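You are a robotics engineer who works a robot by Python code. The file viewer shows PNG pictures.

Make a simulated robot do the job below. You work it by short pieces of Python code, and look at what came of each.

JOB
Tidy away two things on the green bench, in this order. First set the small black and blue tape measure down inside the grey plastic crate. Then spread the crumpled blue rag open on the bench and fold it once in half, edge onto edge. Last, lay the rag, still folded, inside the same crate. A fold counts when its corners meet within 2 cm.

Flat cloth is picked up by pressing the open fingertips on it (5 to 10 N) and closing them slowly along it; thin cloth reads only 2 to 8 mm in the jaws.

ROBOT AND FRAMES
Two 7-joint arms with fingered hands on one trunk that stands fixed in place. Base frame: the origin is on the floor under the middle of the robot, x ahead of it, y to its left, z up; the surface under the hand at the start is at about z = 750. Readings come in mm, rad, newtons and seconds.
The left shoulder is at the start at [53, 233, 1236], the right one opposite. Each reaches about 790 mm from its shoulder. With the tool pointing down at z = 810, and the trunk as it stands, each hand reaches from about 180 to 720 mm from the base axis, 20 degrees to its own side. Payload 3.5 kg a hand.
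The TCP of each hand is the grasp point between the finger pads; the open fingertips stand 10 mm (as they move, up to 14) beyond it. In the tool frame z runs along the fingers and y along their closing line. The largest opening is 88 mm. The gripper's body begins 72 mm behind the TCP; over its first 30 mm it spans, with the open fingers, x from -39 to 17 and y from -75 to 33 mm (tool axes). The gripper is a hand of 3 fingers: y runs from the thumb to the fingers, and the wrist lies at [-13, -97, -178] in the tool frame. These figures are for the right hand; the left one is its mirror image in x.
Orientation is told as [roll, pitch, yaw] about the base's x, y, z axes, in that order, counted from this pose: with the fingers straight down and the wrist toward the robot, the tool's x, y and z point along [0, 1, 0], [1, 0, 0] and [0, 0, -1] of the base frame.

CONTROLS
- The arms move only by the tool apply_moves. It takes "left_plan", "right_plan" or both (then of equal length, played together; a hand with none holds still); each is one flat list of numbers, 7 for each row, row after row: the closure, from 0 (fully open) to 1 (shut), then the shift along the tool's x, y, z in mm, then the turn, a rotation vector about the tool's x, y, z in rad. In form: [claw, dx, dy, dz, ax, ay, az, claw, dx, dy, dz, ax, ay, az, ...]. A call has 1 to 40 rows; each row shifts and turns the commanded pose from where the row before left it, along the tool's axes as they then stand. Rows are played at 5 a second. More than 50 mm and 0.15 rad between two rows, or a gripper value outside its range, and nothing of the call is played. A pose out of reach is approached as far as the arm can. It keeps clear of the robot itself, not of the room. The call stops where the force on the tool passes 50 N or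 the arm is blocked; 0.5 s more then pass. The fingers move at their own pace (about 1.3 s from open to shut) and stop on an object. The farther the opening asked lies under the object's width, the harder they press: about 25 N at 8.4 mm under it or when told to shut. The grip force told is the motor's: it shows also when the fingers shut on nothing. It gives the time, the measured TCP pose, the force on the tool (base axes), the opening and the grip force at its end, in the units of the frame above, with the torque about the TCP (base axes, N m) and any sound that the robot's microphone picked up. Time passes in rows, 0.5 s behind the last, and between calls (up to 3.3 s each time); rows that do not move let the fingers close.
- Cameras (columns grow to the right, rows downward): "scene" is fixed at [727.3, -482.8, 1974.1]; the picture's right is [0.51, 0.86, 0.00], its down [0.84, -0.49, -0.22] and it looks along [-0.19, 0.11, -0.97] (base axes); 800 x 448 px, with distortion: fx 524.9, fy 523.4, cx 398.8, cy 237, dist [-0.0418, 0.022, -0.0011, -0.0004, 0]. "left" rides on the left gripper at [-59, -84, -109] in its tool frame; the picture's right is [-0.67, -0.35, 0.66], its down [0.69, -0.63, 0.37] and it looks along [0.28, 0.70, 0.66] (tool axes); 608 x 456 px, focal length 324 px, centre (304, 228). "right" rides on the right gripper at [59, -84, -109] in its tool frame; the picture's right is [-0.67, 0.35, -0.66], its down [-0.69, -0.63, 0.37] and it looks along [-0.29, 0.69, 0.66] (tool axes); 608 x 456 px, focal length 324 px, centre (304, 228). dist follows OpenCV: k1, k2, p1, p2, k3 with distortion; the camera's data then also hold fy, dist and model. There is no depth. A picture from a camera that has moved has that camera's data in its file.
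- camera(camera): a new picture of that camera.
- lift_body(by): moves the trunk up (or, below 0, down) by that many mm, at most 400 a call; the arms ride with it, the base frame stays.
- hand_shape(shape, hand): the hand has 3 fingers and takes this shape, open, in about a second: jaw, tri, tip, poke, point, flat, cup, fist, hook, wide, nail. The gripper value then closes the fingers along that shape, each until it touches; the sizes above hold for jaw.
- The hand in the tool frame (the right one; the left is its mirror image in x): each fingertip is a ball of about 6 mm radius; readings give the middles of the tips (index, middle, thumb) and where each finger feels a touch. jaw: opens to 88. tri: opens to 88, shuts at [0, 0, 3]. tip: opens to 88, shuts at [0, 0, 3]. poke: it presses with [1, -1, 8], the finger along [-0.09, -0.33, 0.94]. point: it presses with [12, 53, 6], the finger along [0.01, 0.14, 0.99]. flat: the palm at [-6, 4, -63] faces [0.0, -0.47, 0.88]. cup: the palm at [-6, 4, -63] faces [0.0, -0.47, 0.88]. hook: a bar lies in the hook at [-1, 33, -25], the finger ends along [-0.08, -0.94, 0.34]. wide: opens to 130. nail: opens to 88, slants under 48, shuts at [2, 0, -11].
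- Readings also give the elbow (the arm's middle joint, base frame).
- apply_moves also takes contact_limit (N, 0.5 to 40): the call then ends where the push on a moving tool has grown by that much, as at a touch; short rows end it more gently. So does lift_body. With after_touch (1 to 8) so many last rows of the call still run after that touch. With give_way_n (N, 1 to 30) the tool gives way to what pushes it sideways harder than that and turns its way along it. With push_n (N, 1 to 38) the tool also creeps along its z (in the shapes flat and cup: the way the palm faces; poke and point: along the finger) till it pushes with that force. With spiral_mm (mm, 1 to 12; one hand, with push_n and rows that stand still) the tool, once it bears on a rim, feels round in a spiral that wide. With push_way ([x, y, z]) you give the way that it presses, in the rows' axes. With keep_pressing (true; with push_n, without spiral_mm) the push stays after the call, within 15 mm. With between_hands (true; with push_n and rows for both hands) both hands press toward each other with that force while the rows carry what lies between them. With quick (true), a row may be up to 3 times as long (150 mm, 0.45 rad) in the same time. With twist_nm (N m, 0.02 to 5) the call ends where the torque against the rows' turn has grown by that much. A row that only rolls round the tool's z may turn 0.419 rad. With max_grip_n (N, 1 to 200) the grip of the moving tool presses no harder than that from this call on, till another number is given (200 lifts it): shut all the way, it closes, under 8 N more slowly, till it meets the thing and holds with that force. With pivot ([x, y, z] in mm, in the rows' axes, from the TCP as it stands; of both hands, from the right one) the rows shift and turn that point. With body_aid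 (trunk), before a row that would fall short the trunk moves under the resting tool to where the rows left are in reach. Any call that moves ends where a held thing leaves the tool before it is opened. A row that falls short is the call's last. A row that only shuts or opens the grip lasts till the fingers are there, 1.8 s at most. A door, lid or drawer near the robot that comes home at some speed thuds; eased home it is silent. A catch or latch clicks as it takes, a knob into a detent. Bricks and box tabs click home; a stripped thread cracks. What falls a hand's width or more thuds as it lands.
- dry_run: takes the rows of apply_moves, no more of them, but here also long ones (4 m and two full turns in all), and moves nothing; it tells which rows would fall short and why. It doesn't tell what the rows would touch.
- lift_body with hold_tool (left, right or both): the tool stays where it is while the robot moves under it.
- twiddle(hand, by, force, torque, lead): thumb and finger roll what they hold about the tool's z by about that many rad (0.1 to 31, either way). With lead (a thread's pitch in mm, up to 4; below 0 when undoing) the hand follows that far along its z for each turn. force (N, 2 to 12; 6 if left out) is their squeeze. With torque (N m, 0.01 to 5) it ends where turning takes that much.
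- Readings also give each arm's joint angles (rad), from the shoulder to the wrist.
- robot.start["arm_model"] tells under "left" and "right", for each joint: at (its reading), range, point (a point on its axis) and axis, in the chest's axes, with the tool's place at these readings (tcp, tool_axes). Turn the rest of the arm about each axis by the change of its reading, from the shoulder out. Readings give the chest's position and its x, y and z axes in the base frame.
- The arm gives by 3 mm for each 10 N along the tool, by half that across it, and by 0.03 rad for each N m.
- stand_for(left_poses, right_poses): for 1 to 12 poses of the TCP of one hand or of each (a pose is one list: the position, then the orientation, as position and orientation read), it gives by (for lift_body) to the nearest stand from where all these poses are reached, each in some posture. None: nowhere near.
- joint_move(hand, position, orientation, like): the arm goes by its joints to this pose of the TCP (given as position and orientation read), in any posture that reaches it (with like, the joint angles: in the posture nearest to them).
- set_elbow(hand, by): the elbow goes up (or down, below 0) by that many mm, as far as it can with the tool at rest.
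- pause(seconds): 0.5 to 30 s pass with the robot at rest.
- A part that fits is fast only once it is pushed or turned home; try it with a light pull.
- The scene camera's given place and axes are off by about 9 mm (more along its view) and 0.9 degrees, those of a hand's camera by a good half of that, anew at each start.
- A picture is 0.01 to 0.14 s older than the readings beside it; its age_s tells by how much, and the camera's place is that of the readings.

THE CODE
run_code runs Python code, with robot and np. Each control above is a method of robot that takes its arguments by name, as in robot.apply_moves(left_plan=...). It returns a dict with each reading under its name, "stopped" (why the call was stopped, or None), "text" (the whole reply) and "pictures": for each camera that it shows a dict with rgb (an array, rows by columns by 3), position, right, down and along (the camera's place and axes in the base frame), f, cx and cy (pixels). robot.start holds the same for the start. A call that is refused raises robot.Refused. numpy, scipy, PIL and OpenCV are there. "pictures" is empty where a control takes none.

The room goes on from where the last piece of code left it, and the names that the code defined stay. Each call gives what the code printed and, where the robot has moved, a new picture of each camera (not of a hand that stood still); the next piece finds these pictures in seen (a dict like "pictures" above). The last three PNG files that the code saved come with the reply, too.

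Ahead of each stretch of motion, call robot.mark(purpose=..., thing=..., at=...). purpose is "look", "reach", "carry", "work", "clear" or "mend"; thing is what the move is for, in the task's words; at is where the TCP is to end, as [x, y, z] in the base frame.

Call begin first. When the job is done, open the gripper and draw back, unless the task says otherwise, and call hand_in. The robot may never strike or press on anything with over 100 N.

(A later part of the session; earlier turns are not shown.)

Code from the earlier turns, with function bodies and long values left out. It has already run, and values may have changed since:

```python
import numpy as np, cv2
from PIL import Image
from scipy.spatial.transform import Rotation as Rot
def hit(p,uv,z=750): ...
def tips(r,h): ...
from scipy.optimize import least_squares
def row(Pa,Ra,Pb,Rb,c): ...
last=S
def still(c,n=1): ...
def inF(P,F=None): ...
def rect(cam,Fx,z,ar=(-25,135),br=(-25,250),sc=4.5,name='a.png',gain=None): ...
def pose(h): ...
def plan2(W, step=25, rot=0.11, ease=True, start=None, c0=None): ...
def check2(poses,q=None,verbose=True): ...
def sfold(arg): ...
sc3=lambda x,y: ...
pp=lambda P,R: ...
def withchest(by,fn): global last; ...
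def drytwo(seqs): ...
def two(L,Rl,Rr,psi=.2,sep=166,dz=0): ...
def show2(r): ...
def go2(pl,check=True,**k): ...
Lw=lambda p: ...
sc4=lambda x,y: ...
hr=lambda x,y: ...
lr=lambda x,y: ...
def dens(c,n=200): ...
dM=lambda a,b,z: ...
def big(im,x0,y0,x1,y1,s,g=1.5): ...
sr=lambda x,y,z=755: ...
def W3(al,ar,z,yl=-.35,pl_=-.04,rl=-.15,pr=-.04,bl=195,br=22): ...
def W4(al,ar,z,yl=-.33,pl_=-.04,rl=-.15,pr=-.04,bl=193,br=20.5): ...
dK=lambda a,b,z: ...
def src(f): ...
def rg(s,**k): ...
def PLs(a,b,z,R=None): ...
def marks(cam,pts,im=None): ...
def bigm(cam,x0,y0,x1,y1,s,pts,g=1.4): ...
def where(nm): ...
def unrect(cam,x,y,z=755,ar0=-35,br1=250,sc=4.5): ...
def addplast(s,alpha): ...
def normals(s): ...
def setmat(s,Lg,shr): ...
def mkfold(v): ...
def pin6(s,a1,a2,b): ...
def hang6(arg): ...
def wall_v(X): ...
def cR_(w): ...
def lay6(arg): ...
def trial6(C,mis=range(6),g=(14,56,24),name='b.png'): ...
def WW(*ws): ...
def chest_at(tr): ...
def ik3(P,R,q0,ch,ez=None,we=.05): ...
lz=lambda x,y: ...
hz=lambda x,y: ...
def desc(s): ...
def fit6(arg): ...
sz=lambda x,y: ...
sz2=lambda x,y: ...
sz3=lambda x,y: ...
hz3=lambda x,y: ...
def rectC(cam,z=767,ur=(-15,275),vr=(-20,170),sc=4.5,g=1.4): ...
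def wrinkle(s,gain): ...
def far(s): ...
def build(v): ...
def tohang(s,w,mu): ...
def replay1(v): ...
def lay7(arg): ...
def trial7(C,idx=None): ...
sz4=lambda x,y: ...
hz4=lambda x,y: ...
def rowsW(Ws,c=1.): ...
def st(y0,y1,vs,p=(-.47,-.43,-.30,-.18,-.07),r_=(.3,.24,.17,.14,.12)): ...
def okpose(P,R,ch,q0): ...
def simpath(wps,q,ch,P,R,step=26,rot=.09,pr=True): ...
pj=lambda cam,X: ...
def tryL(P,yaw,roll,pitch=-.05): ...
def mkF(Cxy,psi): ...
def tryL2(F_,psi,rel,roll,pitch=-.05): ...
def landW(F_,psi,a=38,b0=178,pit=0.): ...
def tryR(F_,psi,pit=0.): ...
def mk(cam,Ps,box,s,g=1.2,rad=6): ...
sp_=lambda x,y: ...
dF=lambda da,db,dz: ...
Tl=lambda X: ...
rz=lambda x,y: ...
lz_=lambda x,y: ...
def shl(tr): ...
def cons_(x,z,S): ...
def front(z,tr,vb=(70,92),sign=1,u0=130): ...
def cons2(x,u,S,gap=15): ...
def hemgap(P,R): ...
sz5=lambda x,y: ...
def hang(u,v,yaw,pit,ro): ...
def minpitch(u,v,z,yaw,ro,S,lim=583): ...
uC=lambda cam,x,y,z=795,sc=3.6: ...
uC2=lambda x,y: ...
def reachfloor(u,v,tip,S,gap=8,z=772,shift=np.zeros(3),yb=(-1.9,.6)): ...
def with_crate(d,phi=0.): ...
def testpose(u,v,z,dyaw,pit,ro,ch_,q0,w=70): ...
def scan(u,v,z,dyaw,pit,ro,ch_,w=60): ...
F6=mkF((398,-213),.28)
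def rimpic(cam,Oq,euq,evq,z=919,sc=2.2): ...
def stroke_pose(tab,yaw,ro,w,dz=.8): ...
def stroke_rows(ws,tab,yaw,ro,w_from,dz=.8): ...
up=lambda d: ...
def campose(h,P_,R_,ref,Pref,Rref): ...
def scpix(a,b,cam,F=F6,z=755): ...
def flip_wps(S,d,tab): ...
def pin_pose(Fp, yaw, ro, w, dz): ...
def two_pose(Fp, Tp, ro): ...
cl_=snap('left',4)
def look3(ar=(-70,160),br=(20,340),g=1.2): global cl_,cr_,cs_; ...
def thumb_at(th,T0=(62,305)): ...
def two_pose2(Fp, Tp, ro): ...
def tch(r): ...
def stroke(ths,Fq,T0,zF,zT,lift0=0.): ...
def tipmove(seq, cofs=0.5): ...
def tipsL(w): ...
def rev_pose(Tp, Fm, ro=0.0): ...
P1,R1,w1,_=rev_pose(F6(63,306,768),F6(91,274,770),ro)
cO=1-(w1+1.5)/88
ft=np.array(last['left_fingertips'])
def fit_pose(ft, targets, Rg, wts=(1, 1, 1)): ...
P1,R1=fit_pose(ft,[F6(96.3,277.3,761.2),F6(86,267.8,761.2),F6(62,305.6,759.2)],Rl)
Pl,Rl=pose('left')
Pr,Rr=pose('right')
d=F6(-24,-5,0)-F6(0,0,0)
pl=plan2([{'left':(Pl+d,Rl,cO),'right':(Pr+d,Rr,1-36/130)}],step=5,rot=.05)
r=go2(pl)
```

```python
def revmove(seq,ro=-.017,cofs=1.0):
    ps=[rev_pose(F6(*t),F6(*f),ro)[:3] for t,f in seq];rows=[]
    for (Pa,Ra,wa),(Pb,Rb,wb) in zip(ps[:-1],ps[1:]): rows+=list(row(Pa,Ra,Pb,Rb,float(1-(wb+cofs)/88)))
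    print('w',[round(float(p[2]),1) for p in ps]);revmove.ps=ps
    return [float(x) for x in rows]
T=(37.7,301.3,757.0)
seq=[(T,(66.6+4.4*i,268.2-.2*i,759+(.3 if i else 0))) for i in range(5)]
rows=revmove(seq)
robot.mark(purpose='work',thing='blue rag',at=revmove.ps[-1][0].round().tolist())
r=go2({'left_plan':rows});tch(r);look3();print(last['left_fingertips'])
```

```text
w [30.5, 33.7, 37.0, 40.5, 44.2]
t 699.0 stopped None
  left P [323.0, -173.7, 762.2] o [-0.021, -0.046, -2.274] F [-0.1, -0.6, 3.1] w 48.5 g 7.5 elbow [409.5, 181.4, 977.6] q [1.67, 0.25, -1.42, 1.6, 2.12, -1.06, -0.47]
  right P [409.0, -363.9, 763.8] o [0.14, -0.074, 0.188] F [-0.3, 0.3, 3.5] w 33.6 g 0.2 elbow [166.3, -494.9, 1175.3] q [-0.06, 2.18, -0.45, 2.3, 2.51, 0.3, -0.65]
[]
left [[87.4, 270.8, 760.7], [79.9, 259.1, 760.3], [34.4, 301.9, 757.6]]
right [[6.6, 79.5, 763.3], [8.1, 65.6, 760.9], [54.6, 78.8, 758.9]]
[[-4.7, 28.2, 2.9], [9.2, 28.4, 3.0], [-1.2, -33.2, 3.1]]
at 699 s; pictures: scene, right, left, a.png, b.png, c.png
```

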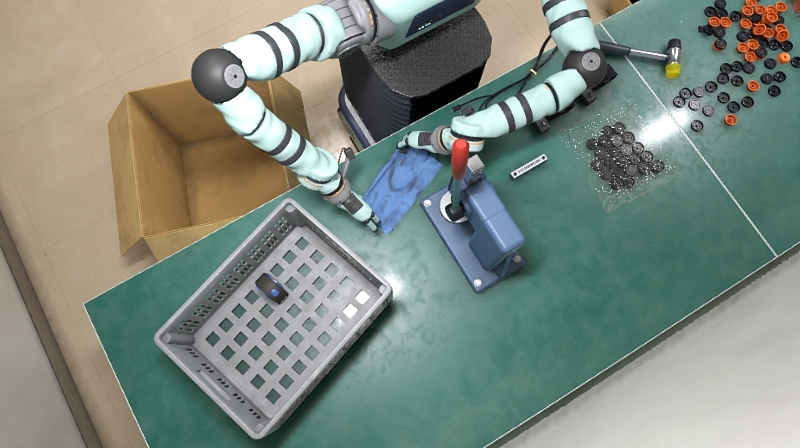

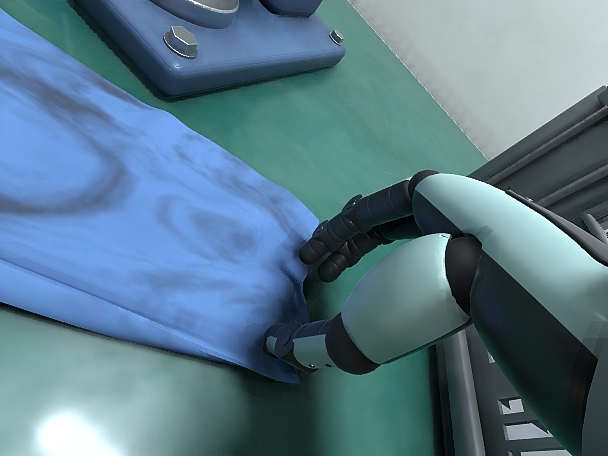

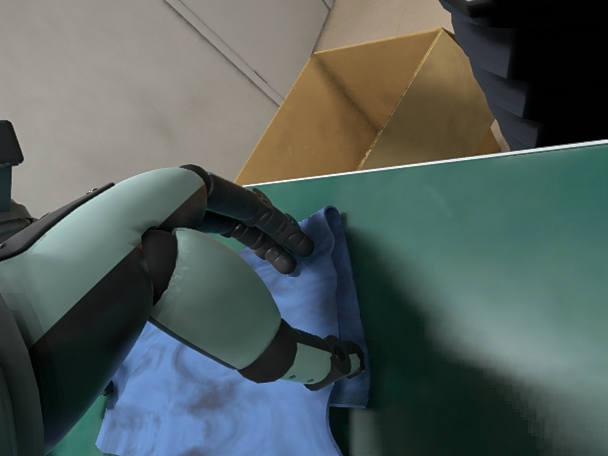

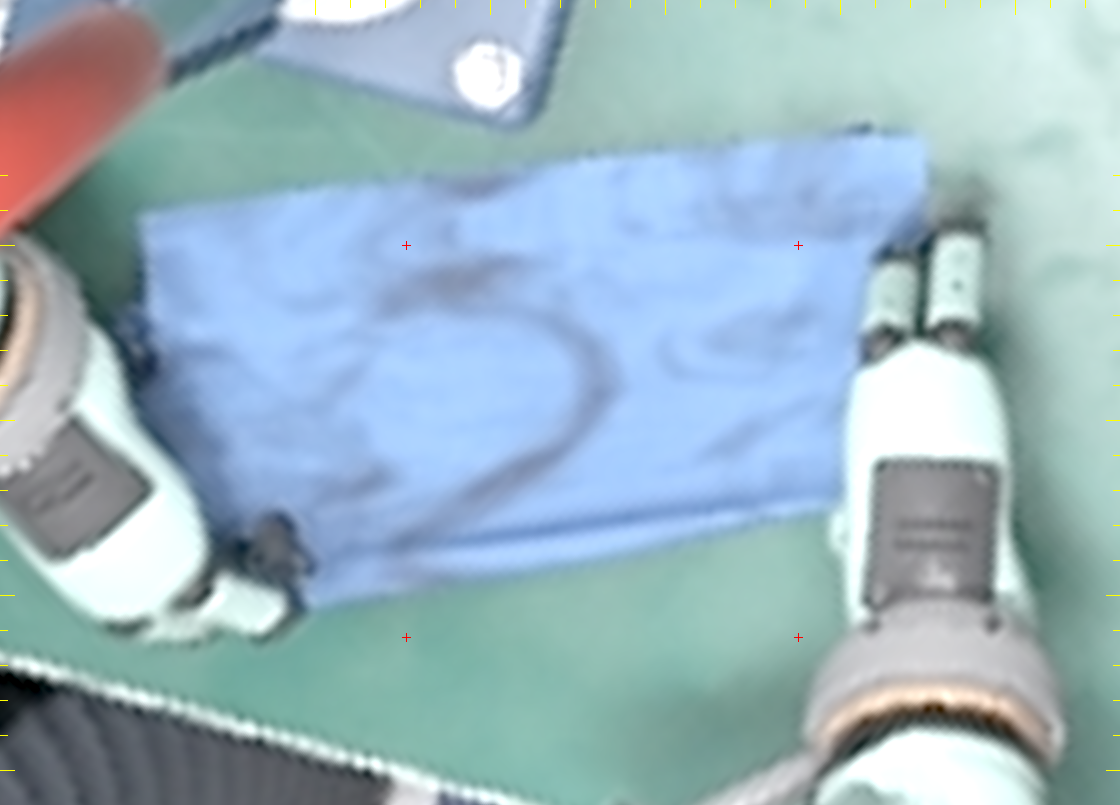

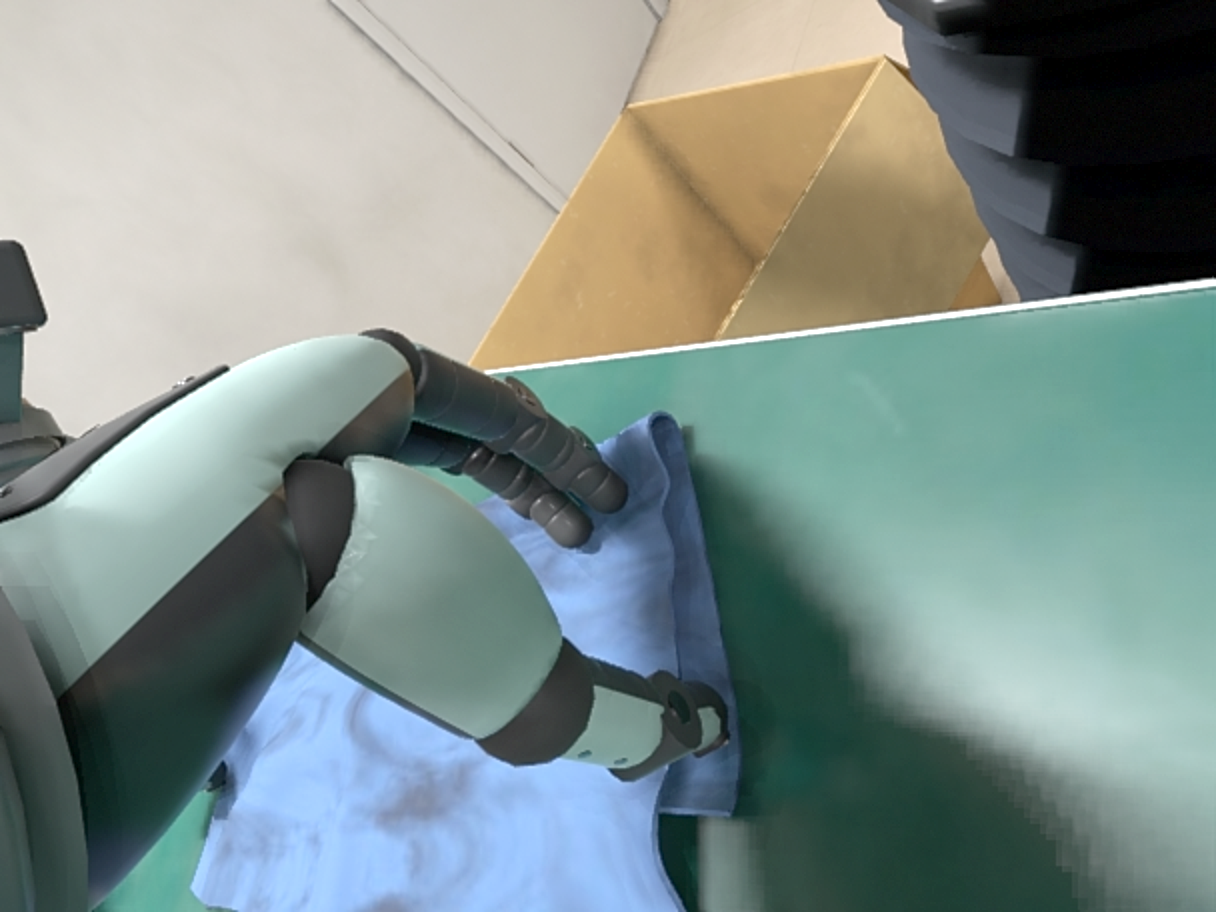

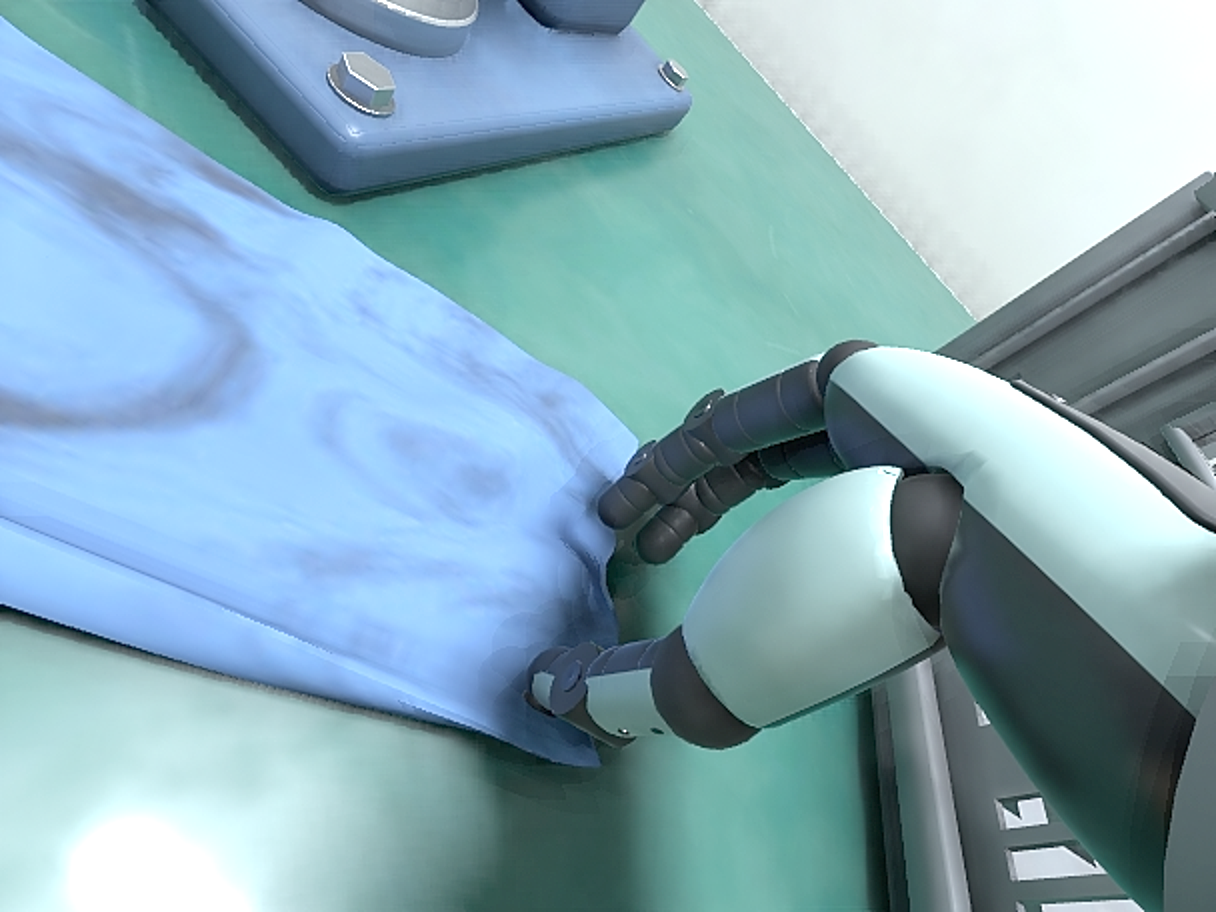

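```python
Pl,Rl=pose('left')
P1,R1,w1,yp=rev_pose(F6(35,302,759.0),F6(66,268,759.5),-.017);print(w1,yp)
cO=1-(w1+1.0)/88
pl=plan2([{'left':(Pl+[0,0,5],Rl,1-48/88)},{'left':(P1+[0,0,5],R1,cO)},{'left':(P1+[0,0,1],R1,cO)}],step=4,rot=.07,ease=False,c0={'left':1-48/88})
robot.mark(purpose='work',thing='blue rag',at=P1.round().tolist())
r=go2(pl);print([inF(t,F6).tolist() for t in tips(last,'left')],last['left_fingertips'])
```

```text
32.57009897748757 [-2.07 -0.03]
t 700.7 stopped None
  left P [332.2, -167.2, 761.8] o [-0.017, -0.029, -2.07] F [-0.4, 0.2, 0.1] w 29.3 g 3.2 elbow [414.5, 199.6, 992.8] q [1.7, 0.31, -1.47, 1.7, 1.92, -0.91, -0.21]
  right P [409.2, -364.0, 763.6] o [0.14, -0.074, 0.188] F [-0.3, 0.3, 4.0] w 34.9 g 0.0 elbow [166.3, -494.9, 1175.3] q [-0.06, 2.18, -0.45, 2.3, 2.51, 0.3, -0.65]
[[65.3, 276.9, 760.2], [59.3, 265.3, 759.2], [40.6, 297.1, 760.4]] [[-3.9, 16.9, 2.2], [8.5, 20.9, 3.1], [-0.6, -14.8, 1.0]]
at 701 s; pictures: scene, left
```

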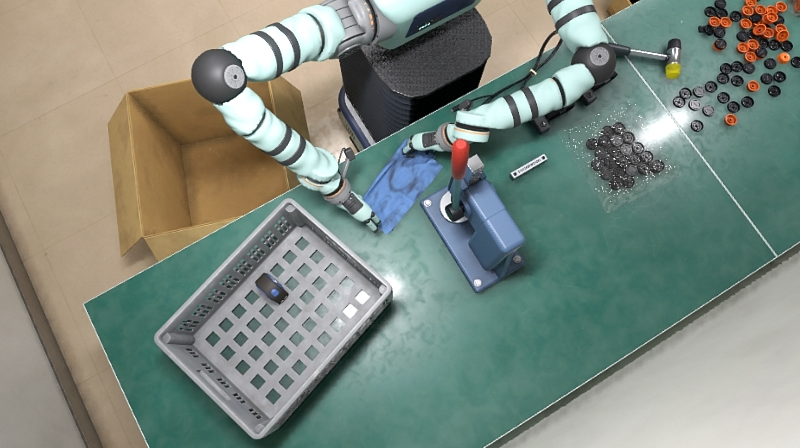

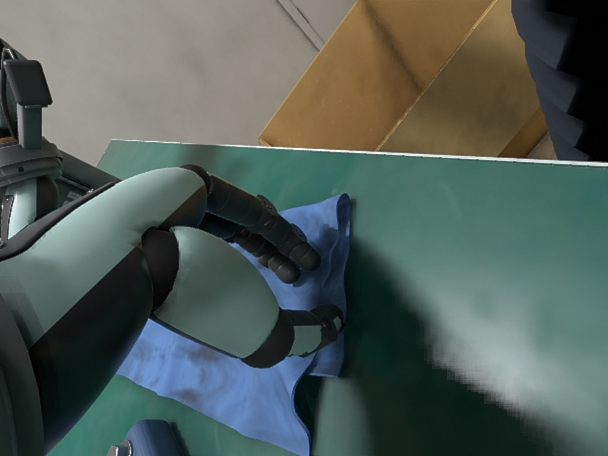

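```python
Pl,Rl=pose('left')
P1,R1,w1,yp=rev_pose(F6(33.5,303,759.0),F6(67,267,759.5),-.017);print(w1,yp)
cO=1-(w1+1.5)/88
pl=plan2([{'left':(Pl+[0,0,4],Rl,cO)},{'left':(P1+[0,0,4],R1,cO)}],step=4,rot=.07,ease=False)
r=go2({'left_plan':pl['left_plan']+list(still(cO,1))});print([inF(t,F6).tolist() for t in tips(last,'left')],last['left_fingertips'])
Pl,Rl=pose('left');ft=np.array(last['left_fingertips']);tp=[inF(t,F6) for t in tips(last,'left')]
dd=np.array([34.5,302.3])-tp[2][:2]
P1,R1=fit_pose(ft,[F6(*(tp[0][:2]+dd),759.3),F6(*(tp[1][:2]+dd),759.3),F6(*(tp[2][:2]+dd),759.0)],Rl)
pl=plan2([{'left':(P1,R1,cO)}],step=3,rot=.05,ease=False)
r=go2({'left_plan':pl['left_plan']+list(still(cO,4))},push_n=6);tch(r);look3();print(last['left_fingertips'])
```

```text
35.73756200708376 [-2.08 -0.03]
t 701.6 stopped None
  left P [330.9, -168.2, 764.5] o [-0.019, -0.028, -2.079] F [0.5, 0.1, -0.1] w 36.4 g 0.0 elbow [414.5, 194.0, 992.6] q [1.71, 0.31, -1.46, 1.7, 1.94, -0.92, -0.22]
  right P [409.7, -363.9, 763.1] o [0.14, -0.074, 0.188] F [-0.2, 0.5, 2.0] w 36.9 g 0.0 elbow [166.3, -494.9, 1175.3] q [-0.06, 2.18, -0.45, 2.3, 2.51, 0.3, -0.65]
[[74.3, 271.4, 762.0], [63.5, 262.5, 761.5], [34.5, 303.0, 761.7]] [[-5.5, 25.7, 3.3], [8.4, 24.3, 3.5], [0.1, -24.8, 2.1]]
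t 703.0 stopped None
  left P [330.7, -168.9, 760.9] o [0.021, -0.025, -2.08] F [0.3, 2.1, 8.1] w 37.8 g 0.1 elbow [414.2, 197.6, 993.2] q [1.71, 0.31, -1.47, 1.72, 1.87, -0.89, -0.2]
  right P [409.4, -363.7, 763.6] o [0.14, -0.074, 0.188] F [0.4, -0.6, 2.0] w 35.3 g 0.0 elbow [166.3, -494.9, 1175.3] q [-0.06, 2.18, -0.45, 2.3, 2.51, 0.3, -0.65]
['left_touch: [-, -, [-3.2, -28.6, 9.9]]']
left [[73.0, 271.9, 758.9], [64.5, 260.8, 759.2], [34.3, 302.8, 758.4]]
right [[6.2, 79.6, 763.1], [7.7, 65.6, 760.7], [55.3, 79.0, 758.6]]
[[-5.2, 23.7, 2.5], [8.6, 25.5, 2.5], [0.1, -25.5, 1.9]]
at 703 s; pictures: scene, left, a.png, b.png, c.png
```

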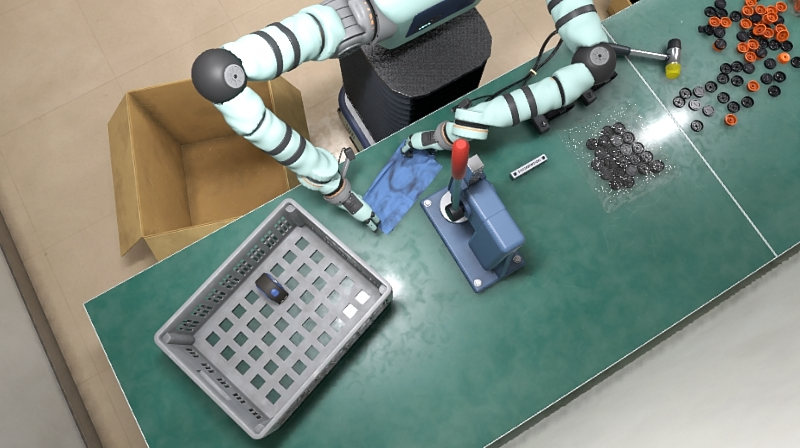

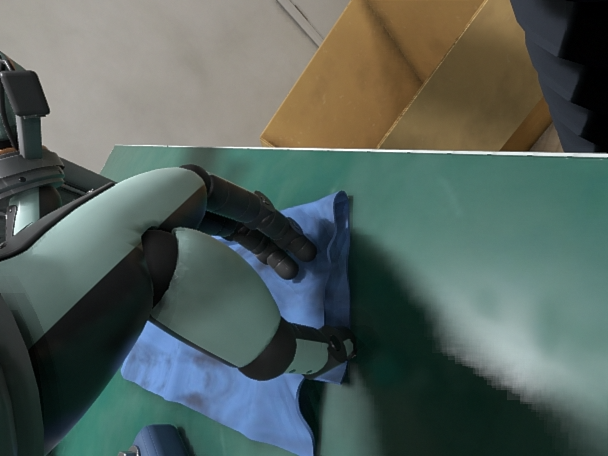

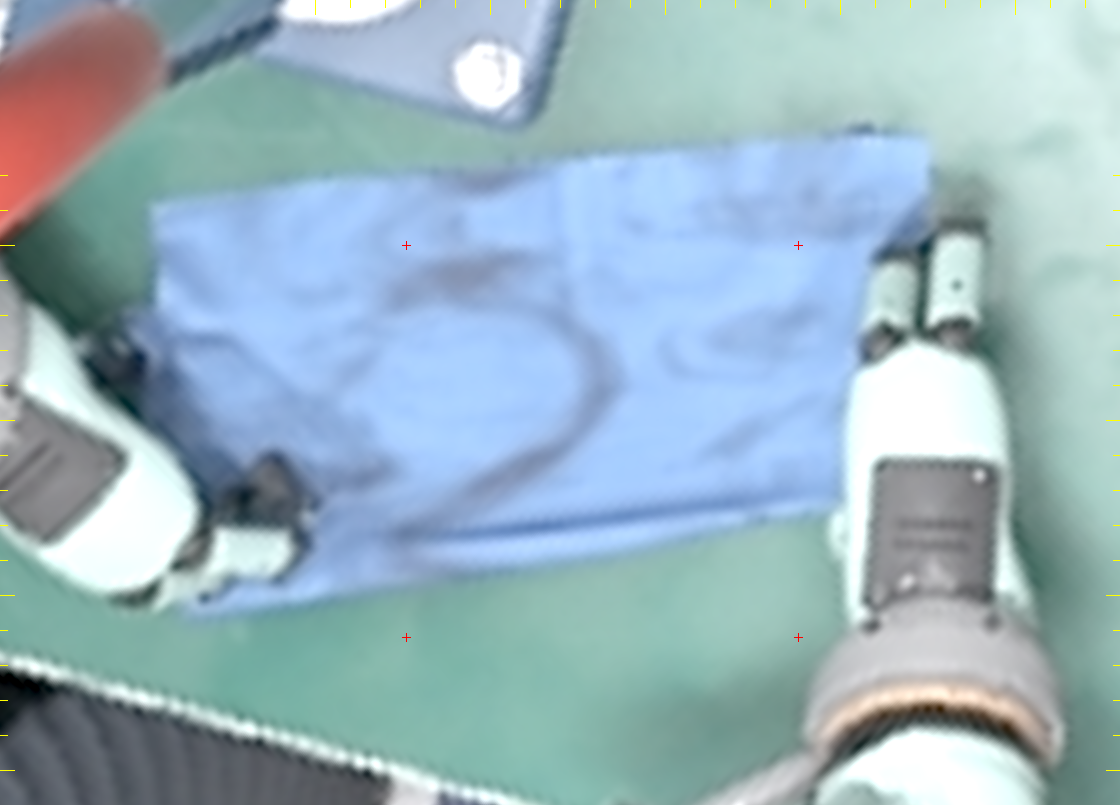

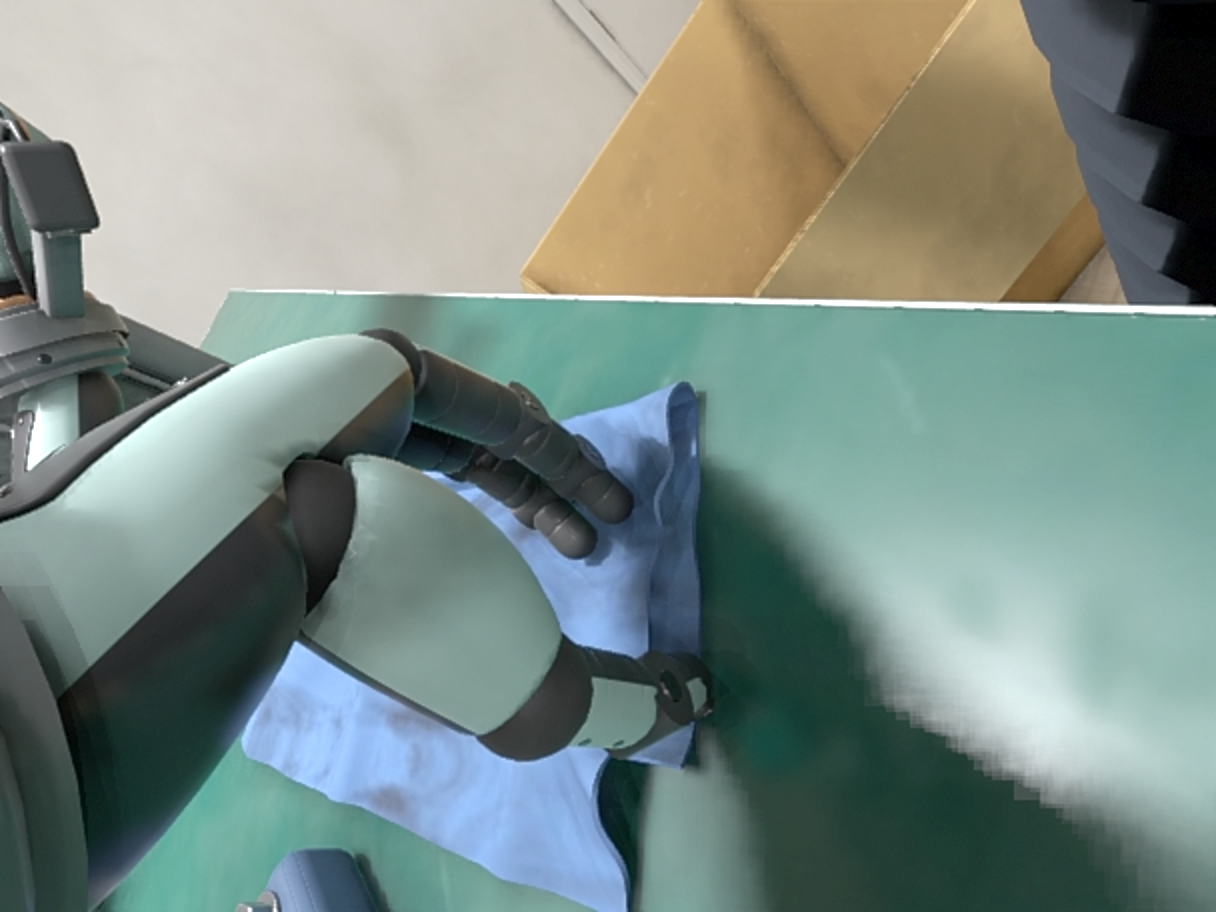

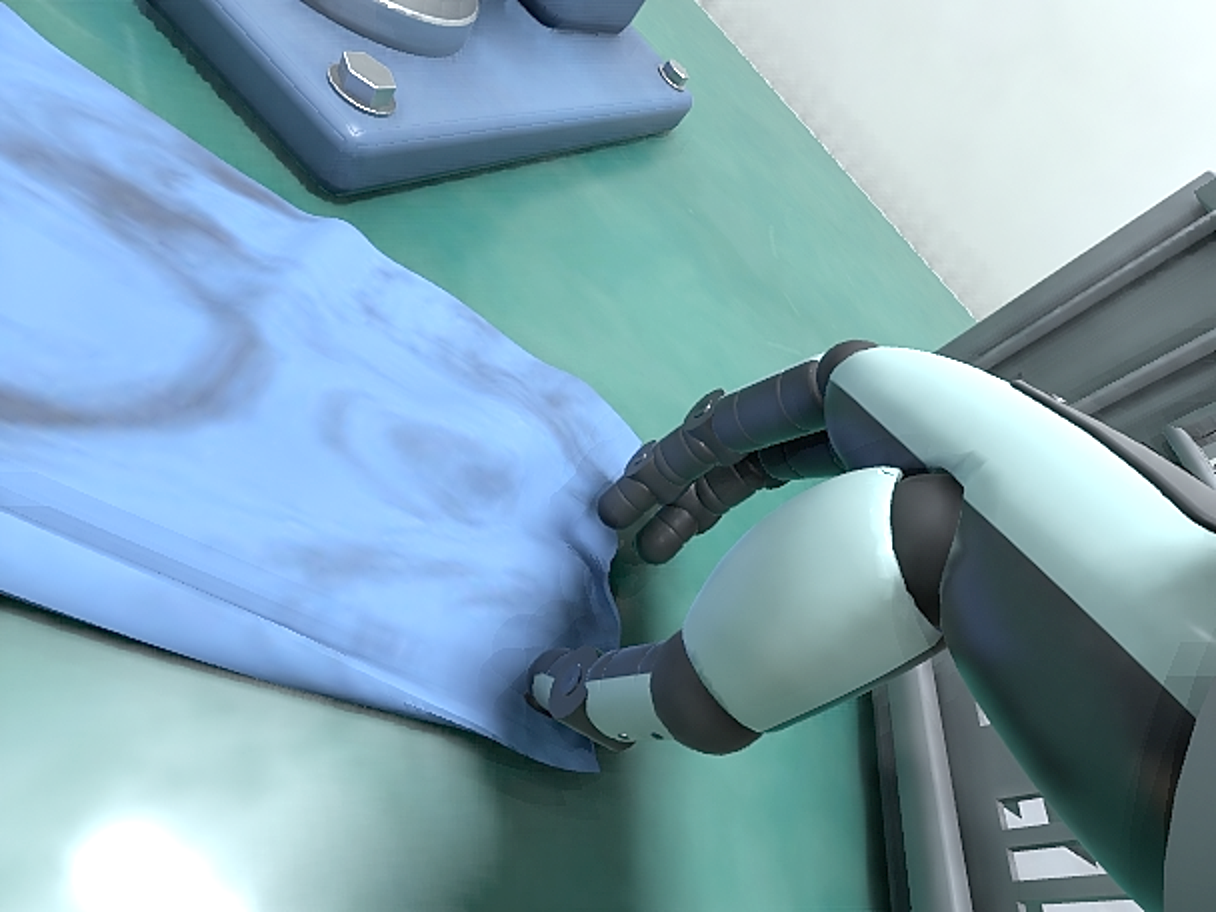

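```python
im=rect(cl_,F6,753,ar=(-30,130),br=(230,330),sc=7,name=None)
Pl,Rl=pose('left');cp=inF(Pl+Rl@np.array([-3.2,-28.6,9.9]),F6);print(cp)
for p in [cp]+[inF(t,F6) for t in tips(last,'left')]: cv2.drawMarker(im,(int((330-p[1])*7),int((p[0]+30)*7)),(255,0,0),cv2.MARKER_CROSS,11,1)
Image.fromarray(im).save('c.png')
for n,uv in (('B',(341.5,384)),('Ledge',(349,320)),('Ledge2',(348,260)),('crease',(343,192))): print(n,inF(hit(cl_,uv,752.5),F6))
print('top edge',inF(hit(cl_,(324,322),755.5),F6))
```

```text
[ 34.5 307.1 750.2]
B [ 17.8 306.6 752.5]
Ledge [ 42.3 304.6 752.5]
Ledge2 [ 68.4 297.9 752.5]
crease [104.9 286.2 752.5]
top edge [ 39.4 293.9 755.5]
at 703 s; pictures: c.png
```

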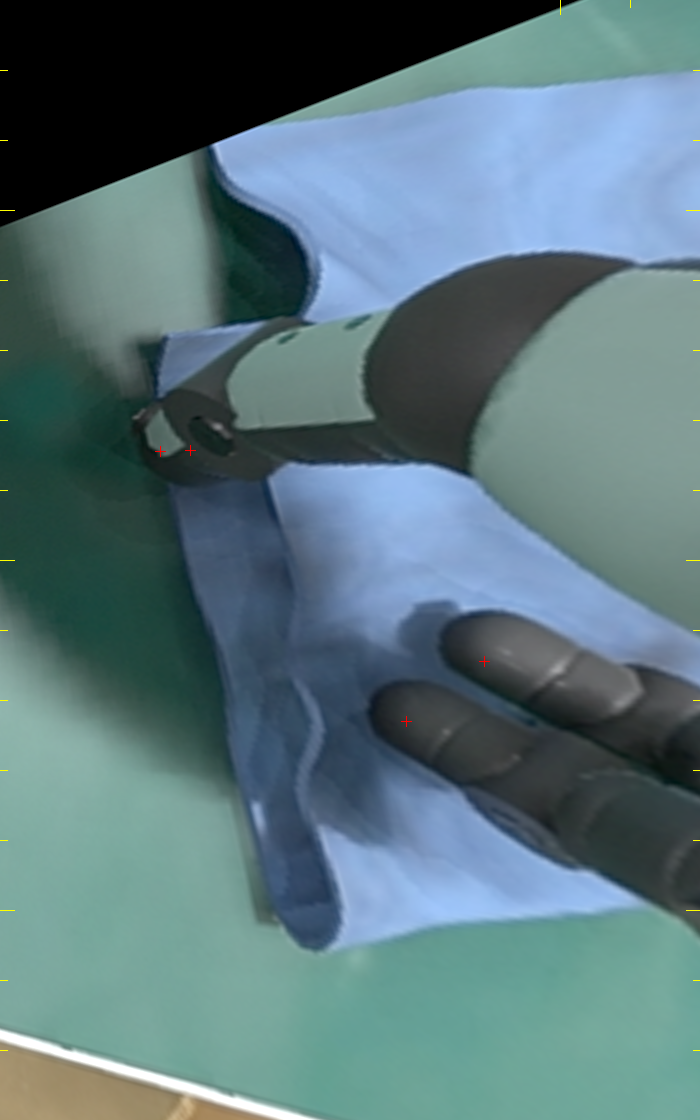

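```python
Pl,Rl=pose('left');d=F6(-7,-4.3,0)-F6(0,0,0)
pl=plan2([{'left':(Pl+[0,0,5],Rl,cO)},{'left':(Pl+d+[0,0,5],Rl,cO)},{'left':(Pl+d+[0,0,2],Rl,cO)}],step=4.5,rot=.07,ease=False)
r=go2(pl);print([inF(t,F6).tolist() for t in tips(last,'left')])
r=go2({'left_plan':list(still(cO,4))},push_n=6);tch(r);look3();print(last['left_fingertips'])
```

```text
t 704.3 stopped None
  left P [340.4, -171.1, 760.9] o [0.019, -0.025, -2.082] F [0.8, 0.8, 4.5] w 38.0 g 0.1 elbow [412.2, 194.6, 987.2] q [1.7, 0.31, -1.46, 1.69, 1.9, -0.91, -0.24]
  right P [409.4, -363.7, 763.3] o [0.14, -0.074, 0.188] F [0.8, 0.1, 2.5] w 36.6 g 0.0 elbow [166.3, -494.0, 1174.6] q [-0.06, 2.18, -0.45, 2.3, 2.51, 0.3, -0.65]
[[64.4, 266.1, 758.5], [55.9, 256.1, 759.2], [26.1, 296.9, 758.9]]
t 705.2 stopped None
  left P [340.3, -170.9, 760.7] o [0.019, -0.025, -2.08] F [-0.2, 1.7, 7.2] w 38.0 g 0.1 elbow [411.6, 195.3, 991.5] q [1.7, 0.31, -1.46, 1.68, 1.9, -0.91, -0.24]
  right P [409.3, -363.7, 763.5] o [0.14, -0.074, 0.188] F [0.2, 0.1, 2.8] w 36.0 g 0.1 elbow [169.7, -492.8, 1172.9] q [-0.06, 2.18, -0.45, 2.3, 2.51, 0.3, -0.65]
[]
left [[64.5, 266.3, 758.3], [55.9, 256.3, 759.0], [26.2, 297.2, 758.7]]
right [[6.3, 79.6, 763.0], [7.8, 65.7, 760.6], [54.8, 78.8, 758.4]]
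[[-4.6, 24.5, 2.9], [8.6, 25.5, 2.5], [0.5, -24.4, 1.4]]
at 705 s; pictures: scene, left, a.png, b.png, c.png
```

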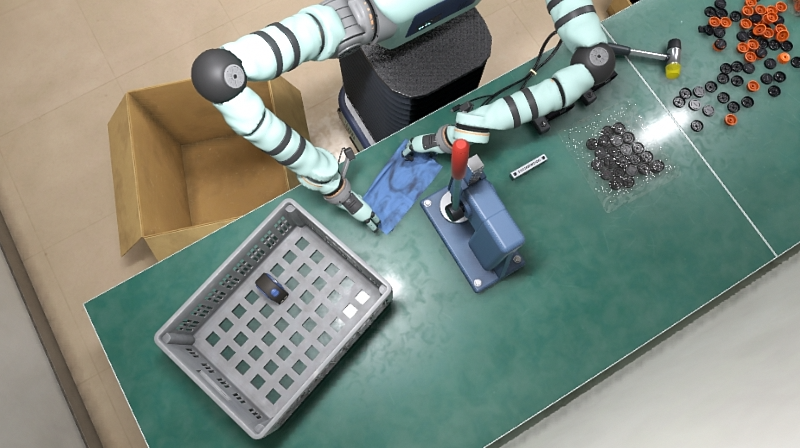

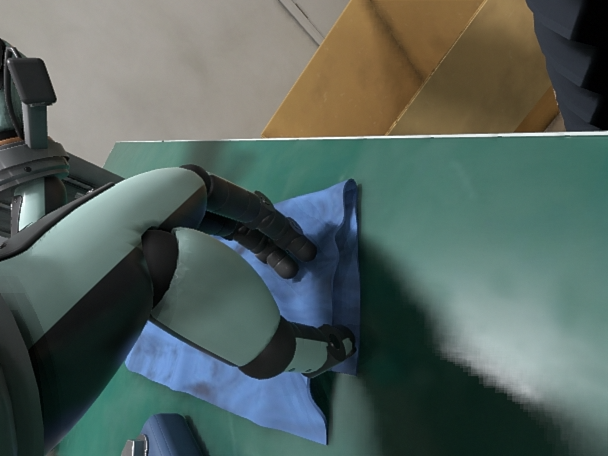

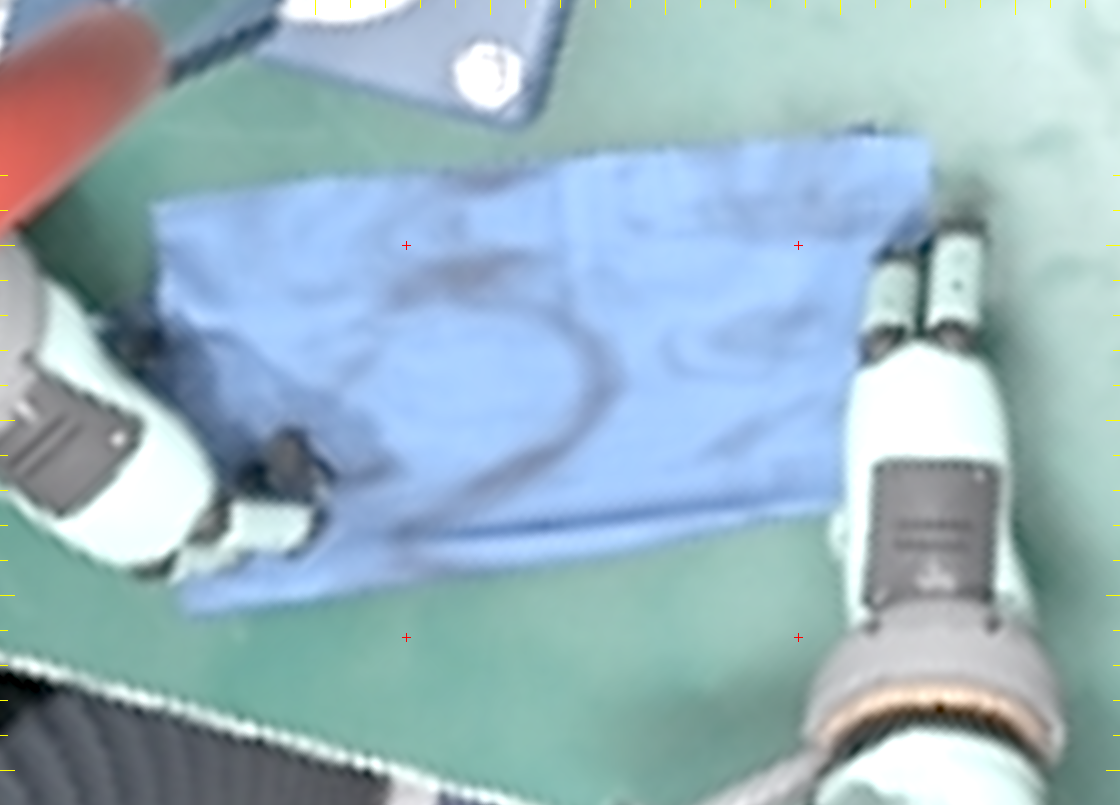

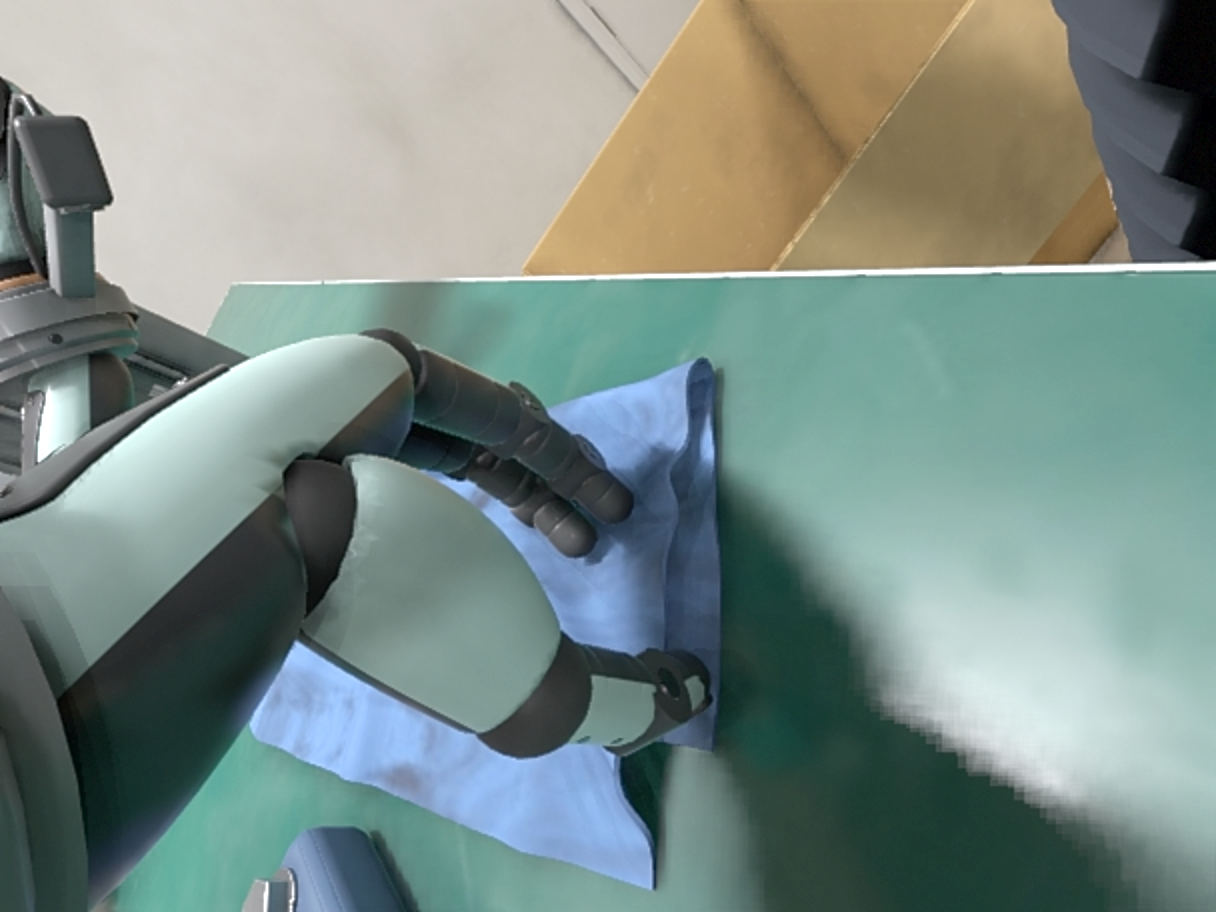

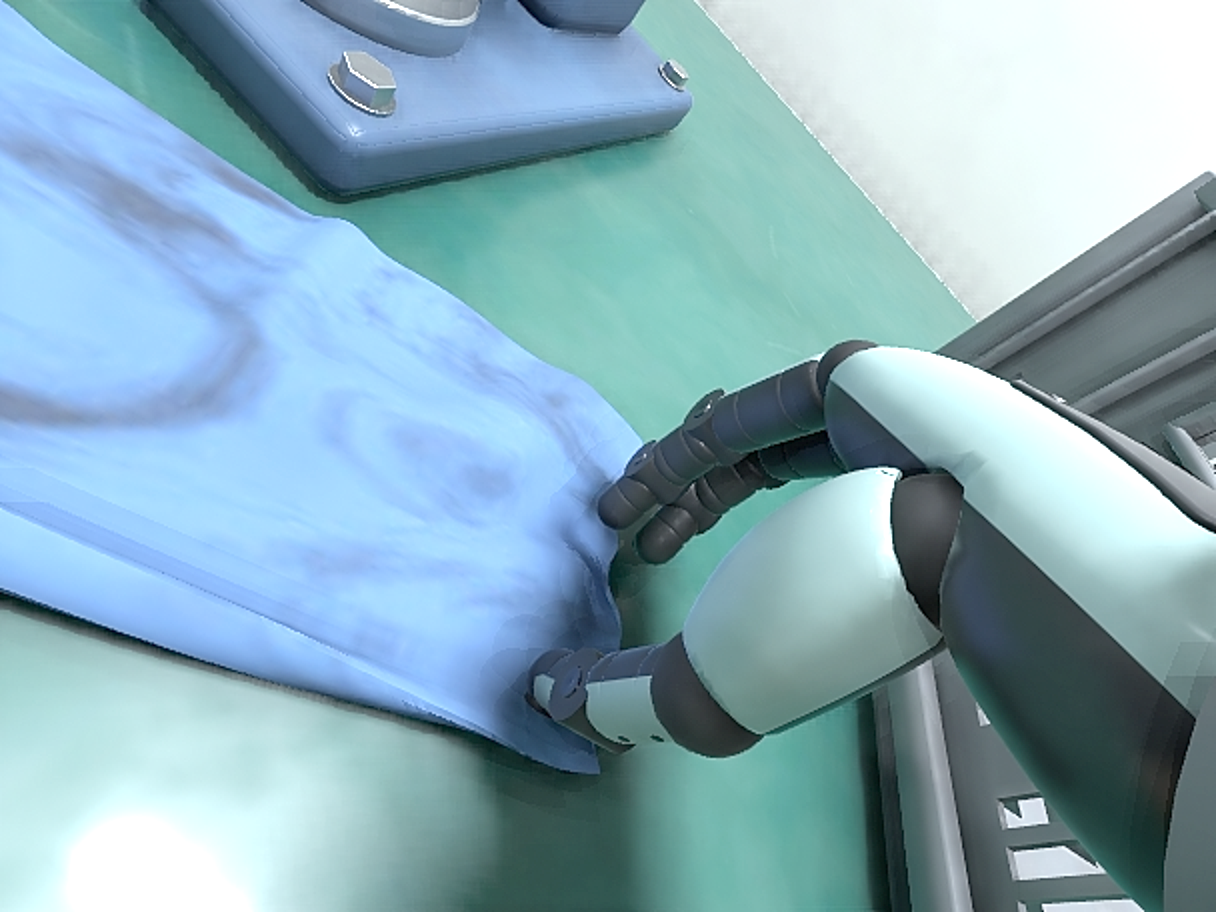

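```python
T=(26.2,297.2,758.7)
seq=[(T,(60.2+4.3*i,261.3+.1*i,758.65)) for i in range(5)]
rows=revmove(seq,ro=.019,cofs=1.0)
robot.mark(purpose='work',thing='blue rag',at=revmove.ps[-1][0].round().tolist())
r=go2({'left_plan':rows});tch(r);look3();print(last['left_fingertips'])
```

```text
w [36.0, 39.0, 42.1, 45.4, 48.9]
t 706.3 stopped None
  left P [330.0, -172.9, 760.4] o [0.023, -0.022, -2.282] F [-0.7, 0.5, 4.9] w 49.7 g 0.1 elbow [409.5, 184.4, 980.8] q [1.68, 0.26, -1.42, 1.6, 2.07, -1.05, -0.47]
  right P [409.5, -364.0, 763.3] o [0.14, -0.074, 0.188] F [-0.2, -0.2, 3.3] w 36.0 g 0.0 elbow [168.1, -489.5, 1172.5] q [-0.06, 2.18, -0.45, 2.3, 2.51, 0.3, -0.65]
[]
left [[81.8, 268.5, 758.5], [74.4, 257.8, 758.5], [26.1, 299.0, 757.6]]
right [[6.1, 79.2, 762.8], [7.7, 65.3, 760.4], [54.7, 78.5, 758.2]]
[[-4.4, 30.0, 2.5], [8.6, 29.7, 2.8], [0.6, -33.3, 2.1]]
at 707 s; pictures: scene, left, a.png, b.png, c.png
```

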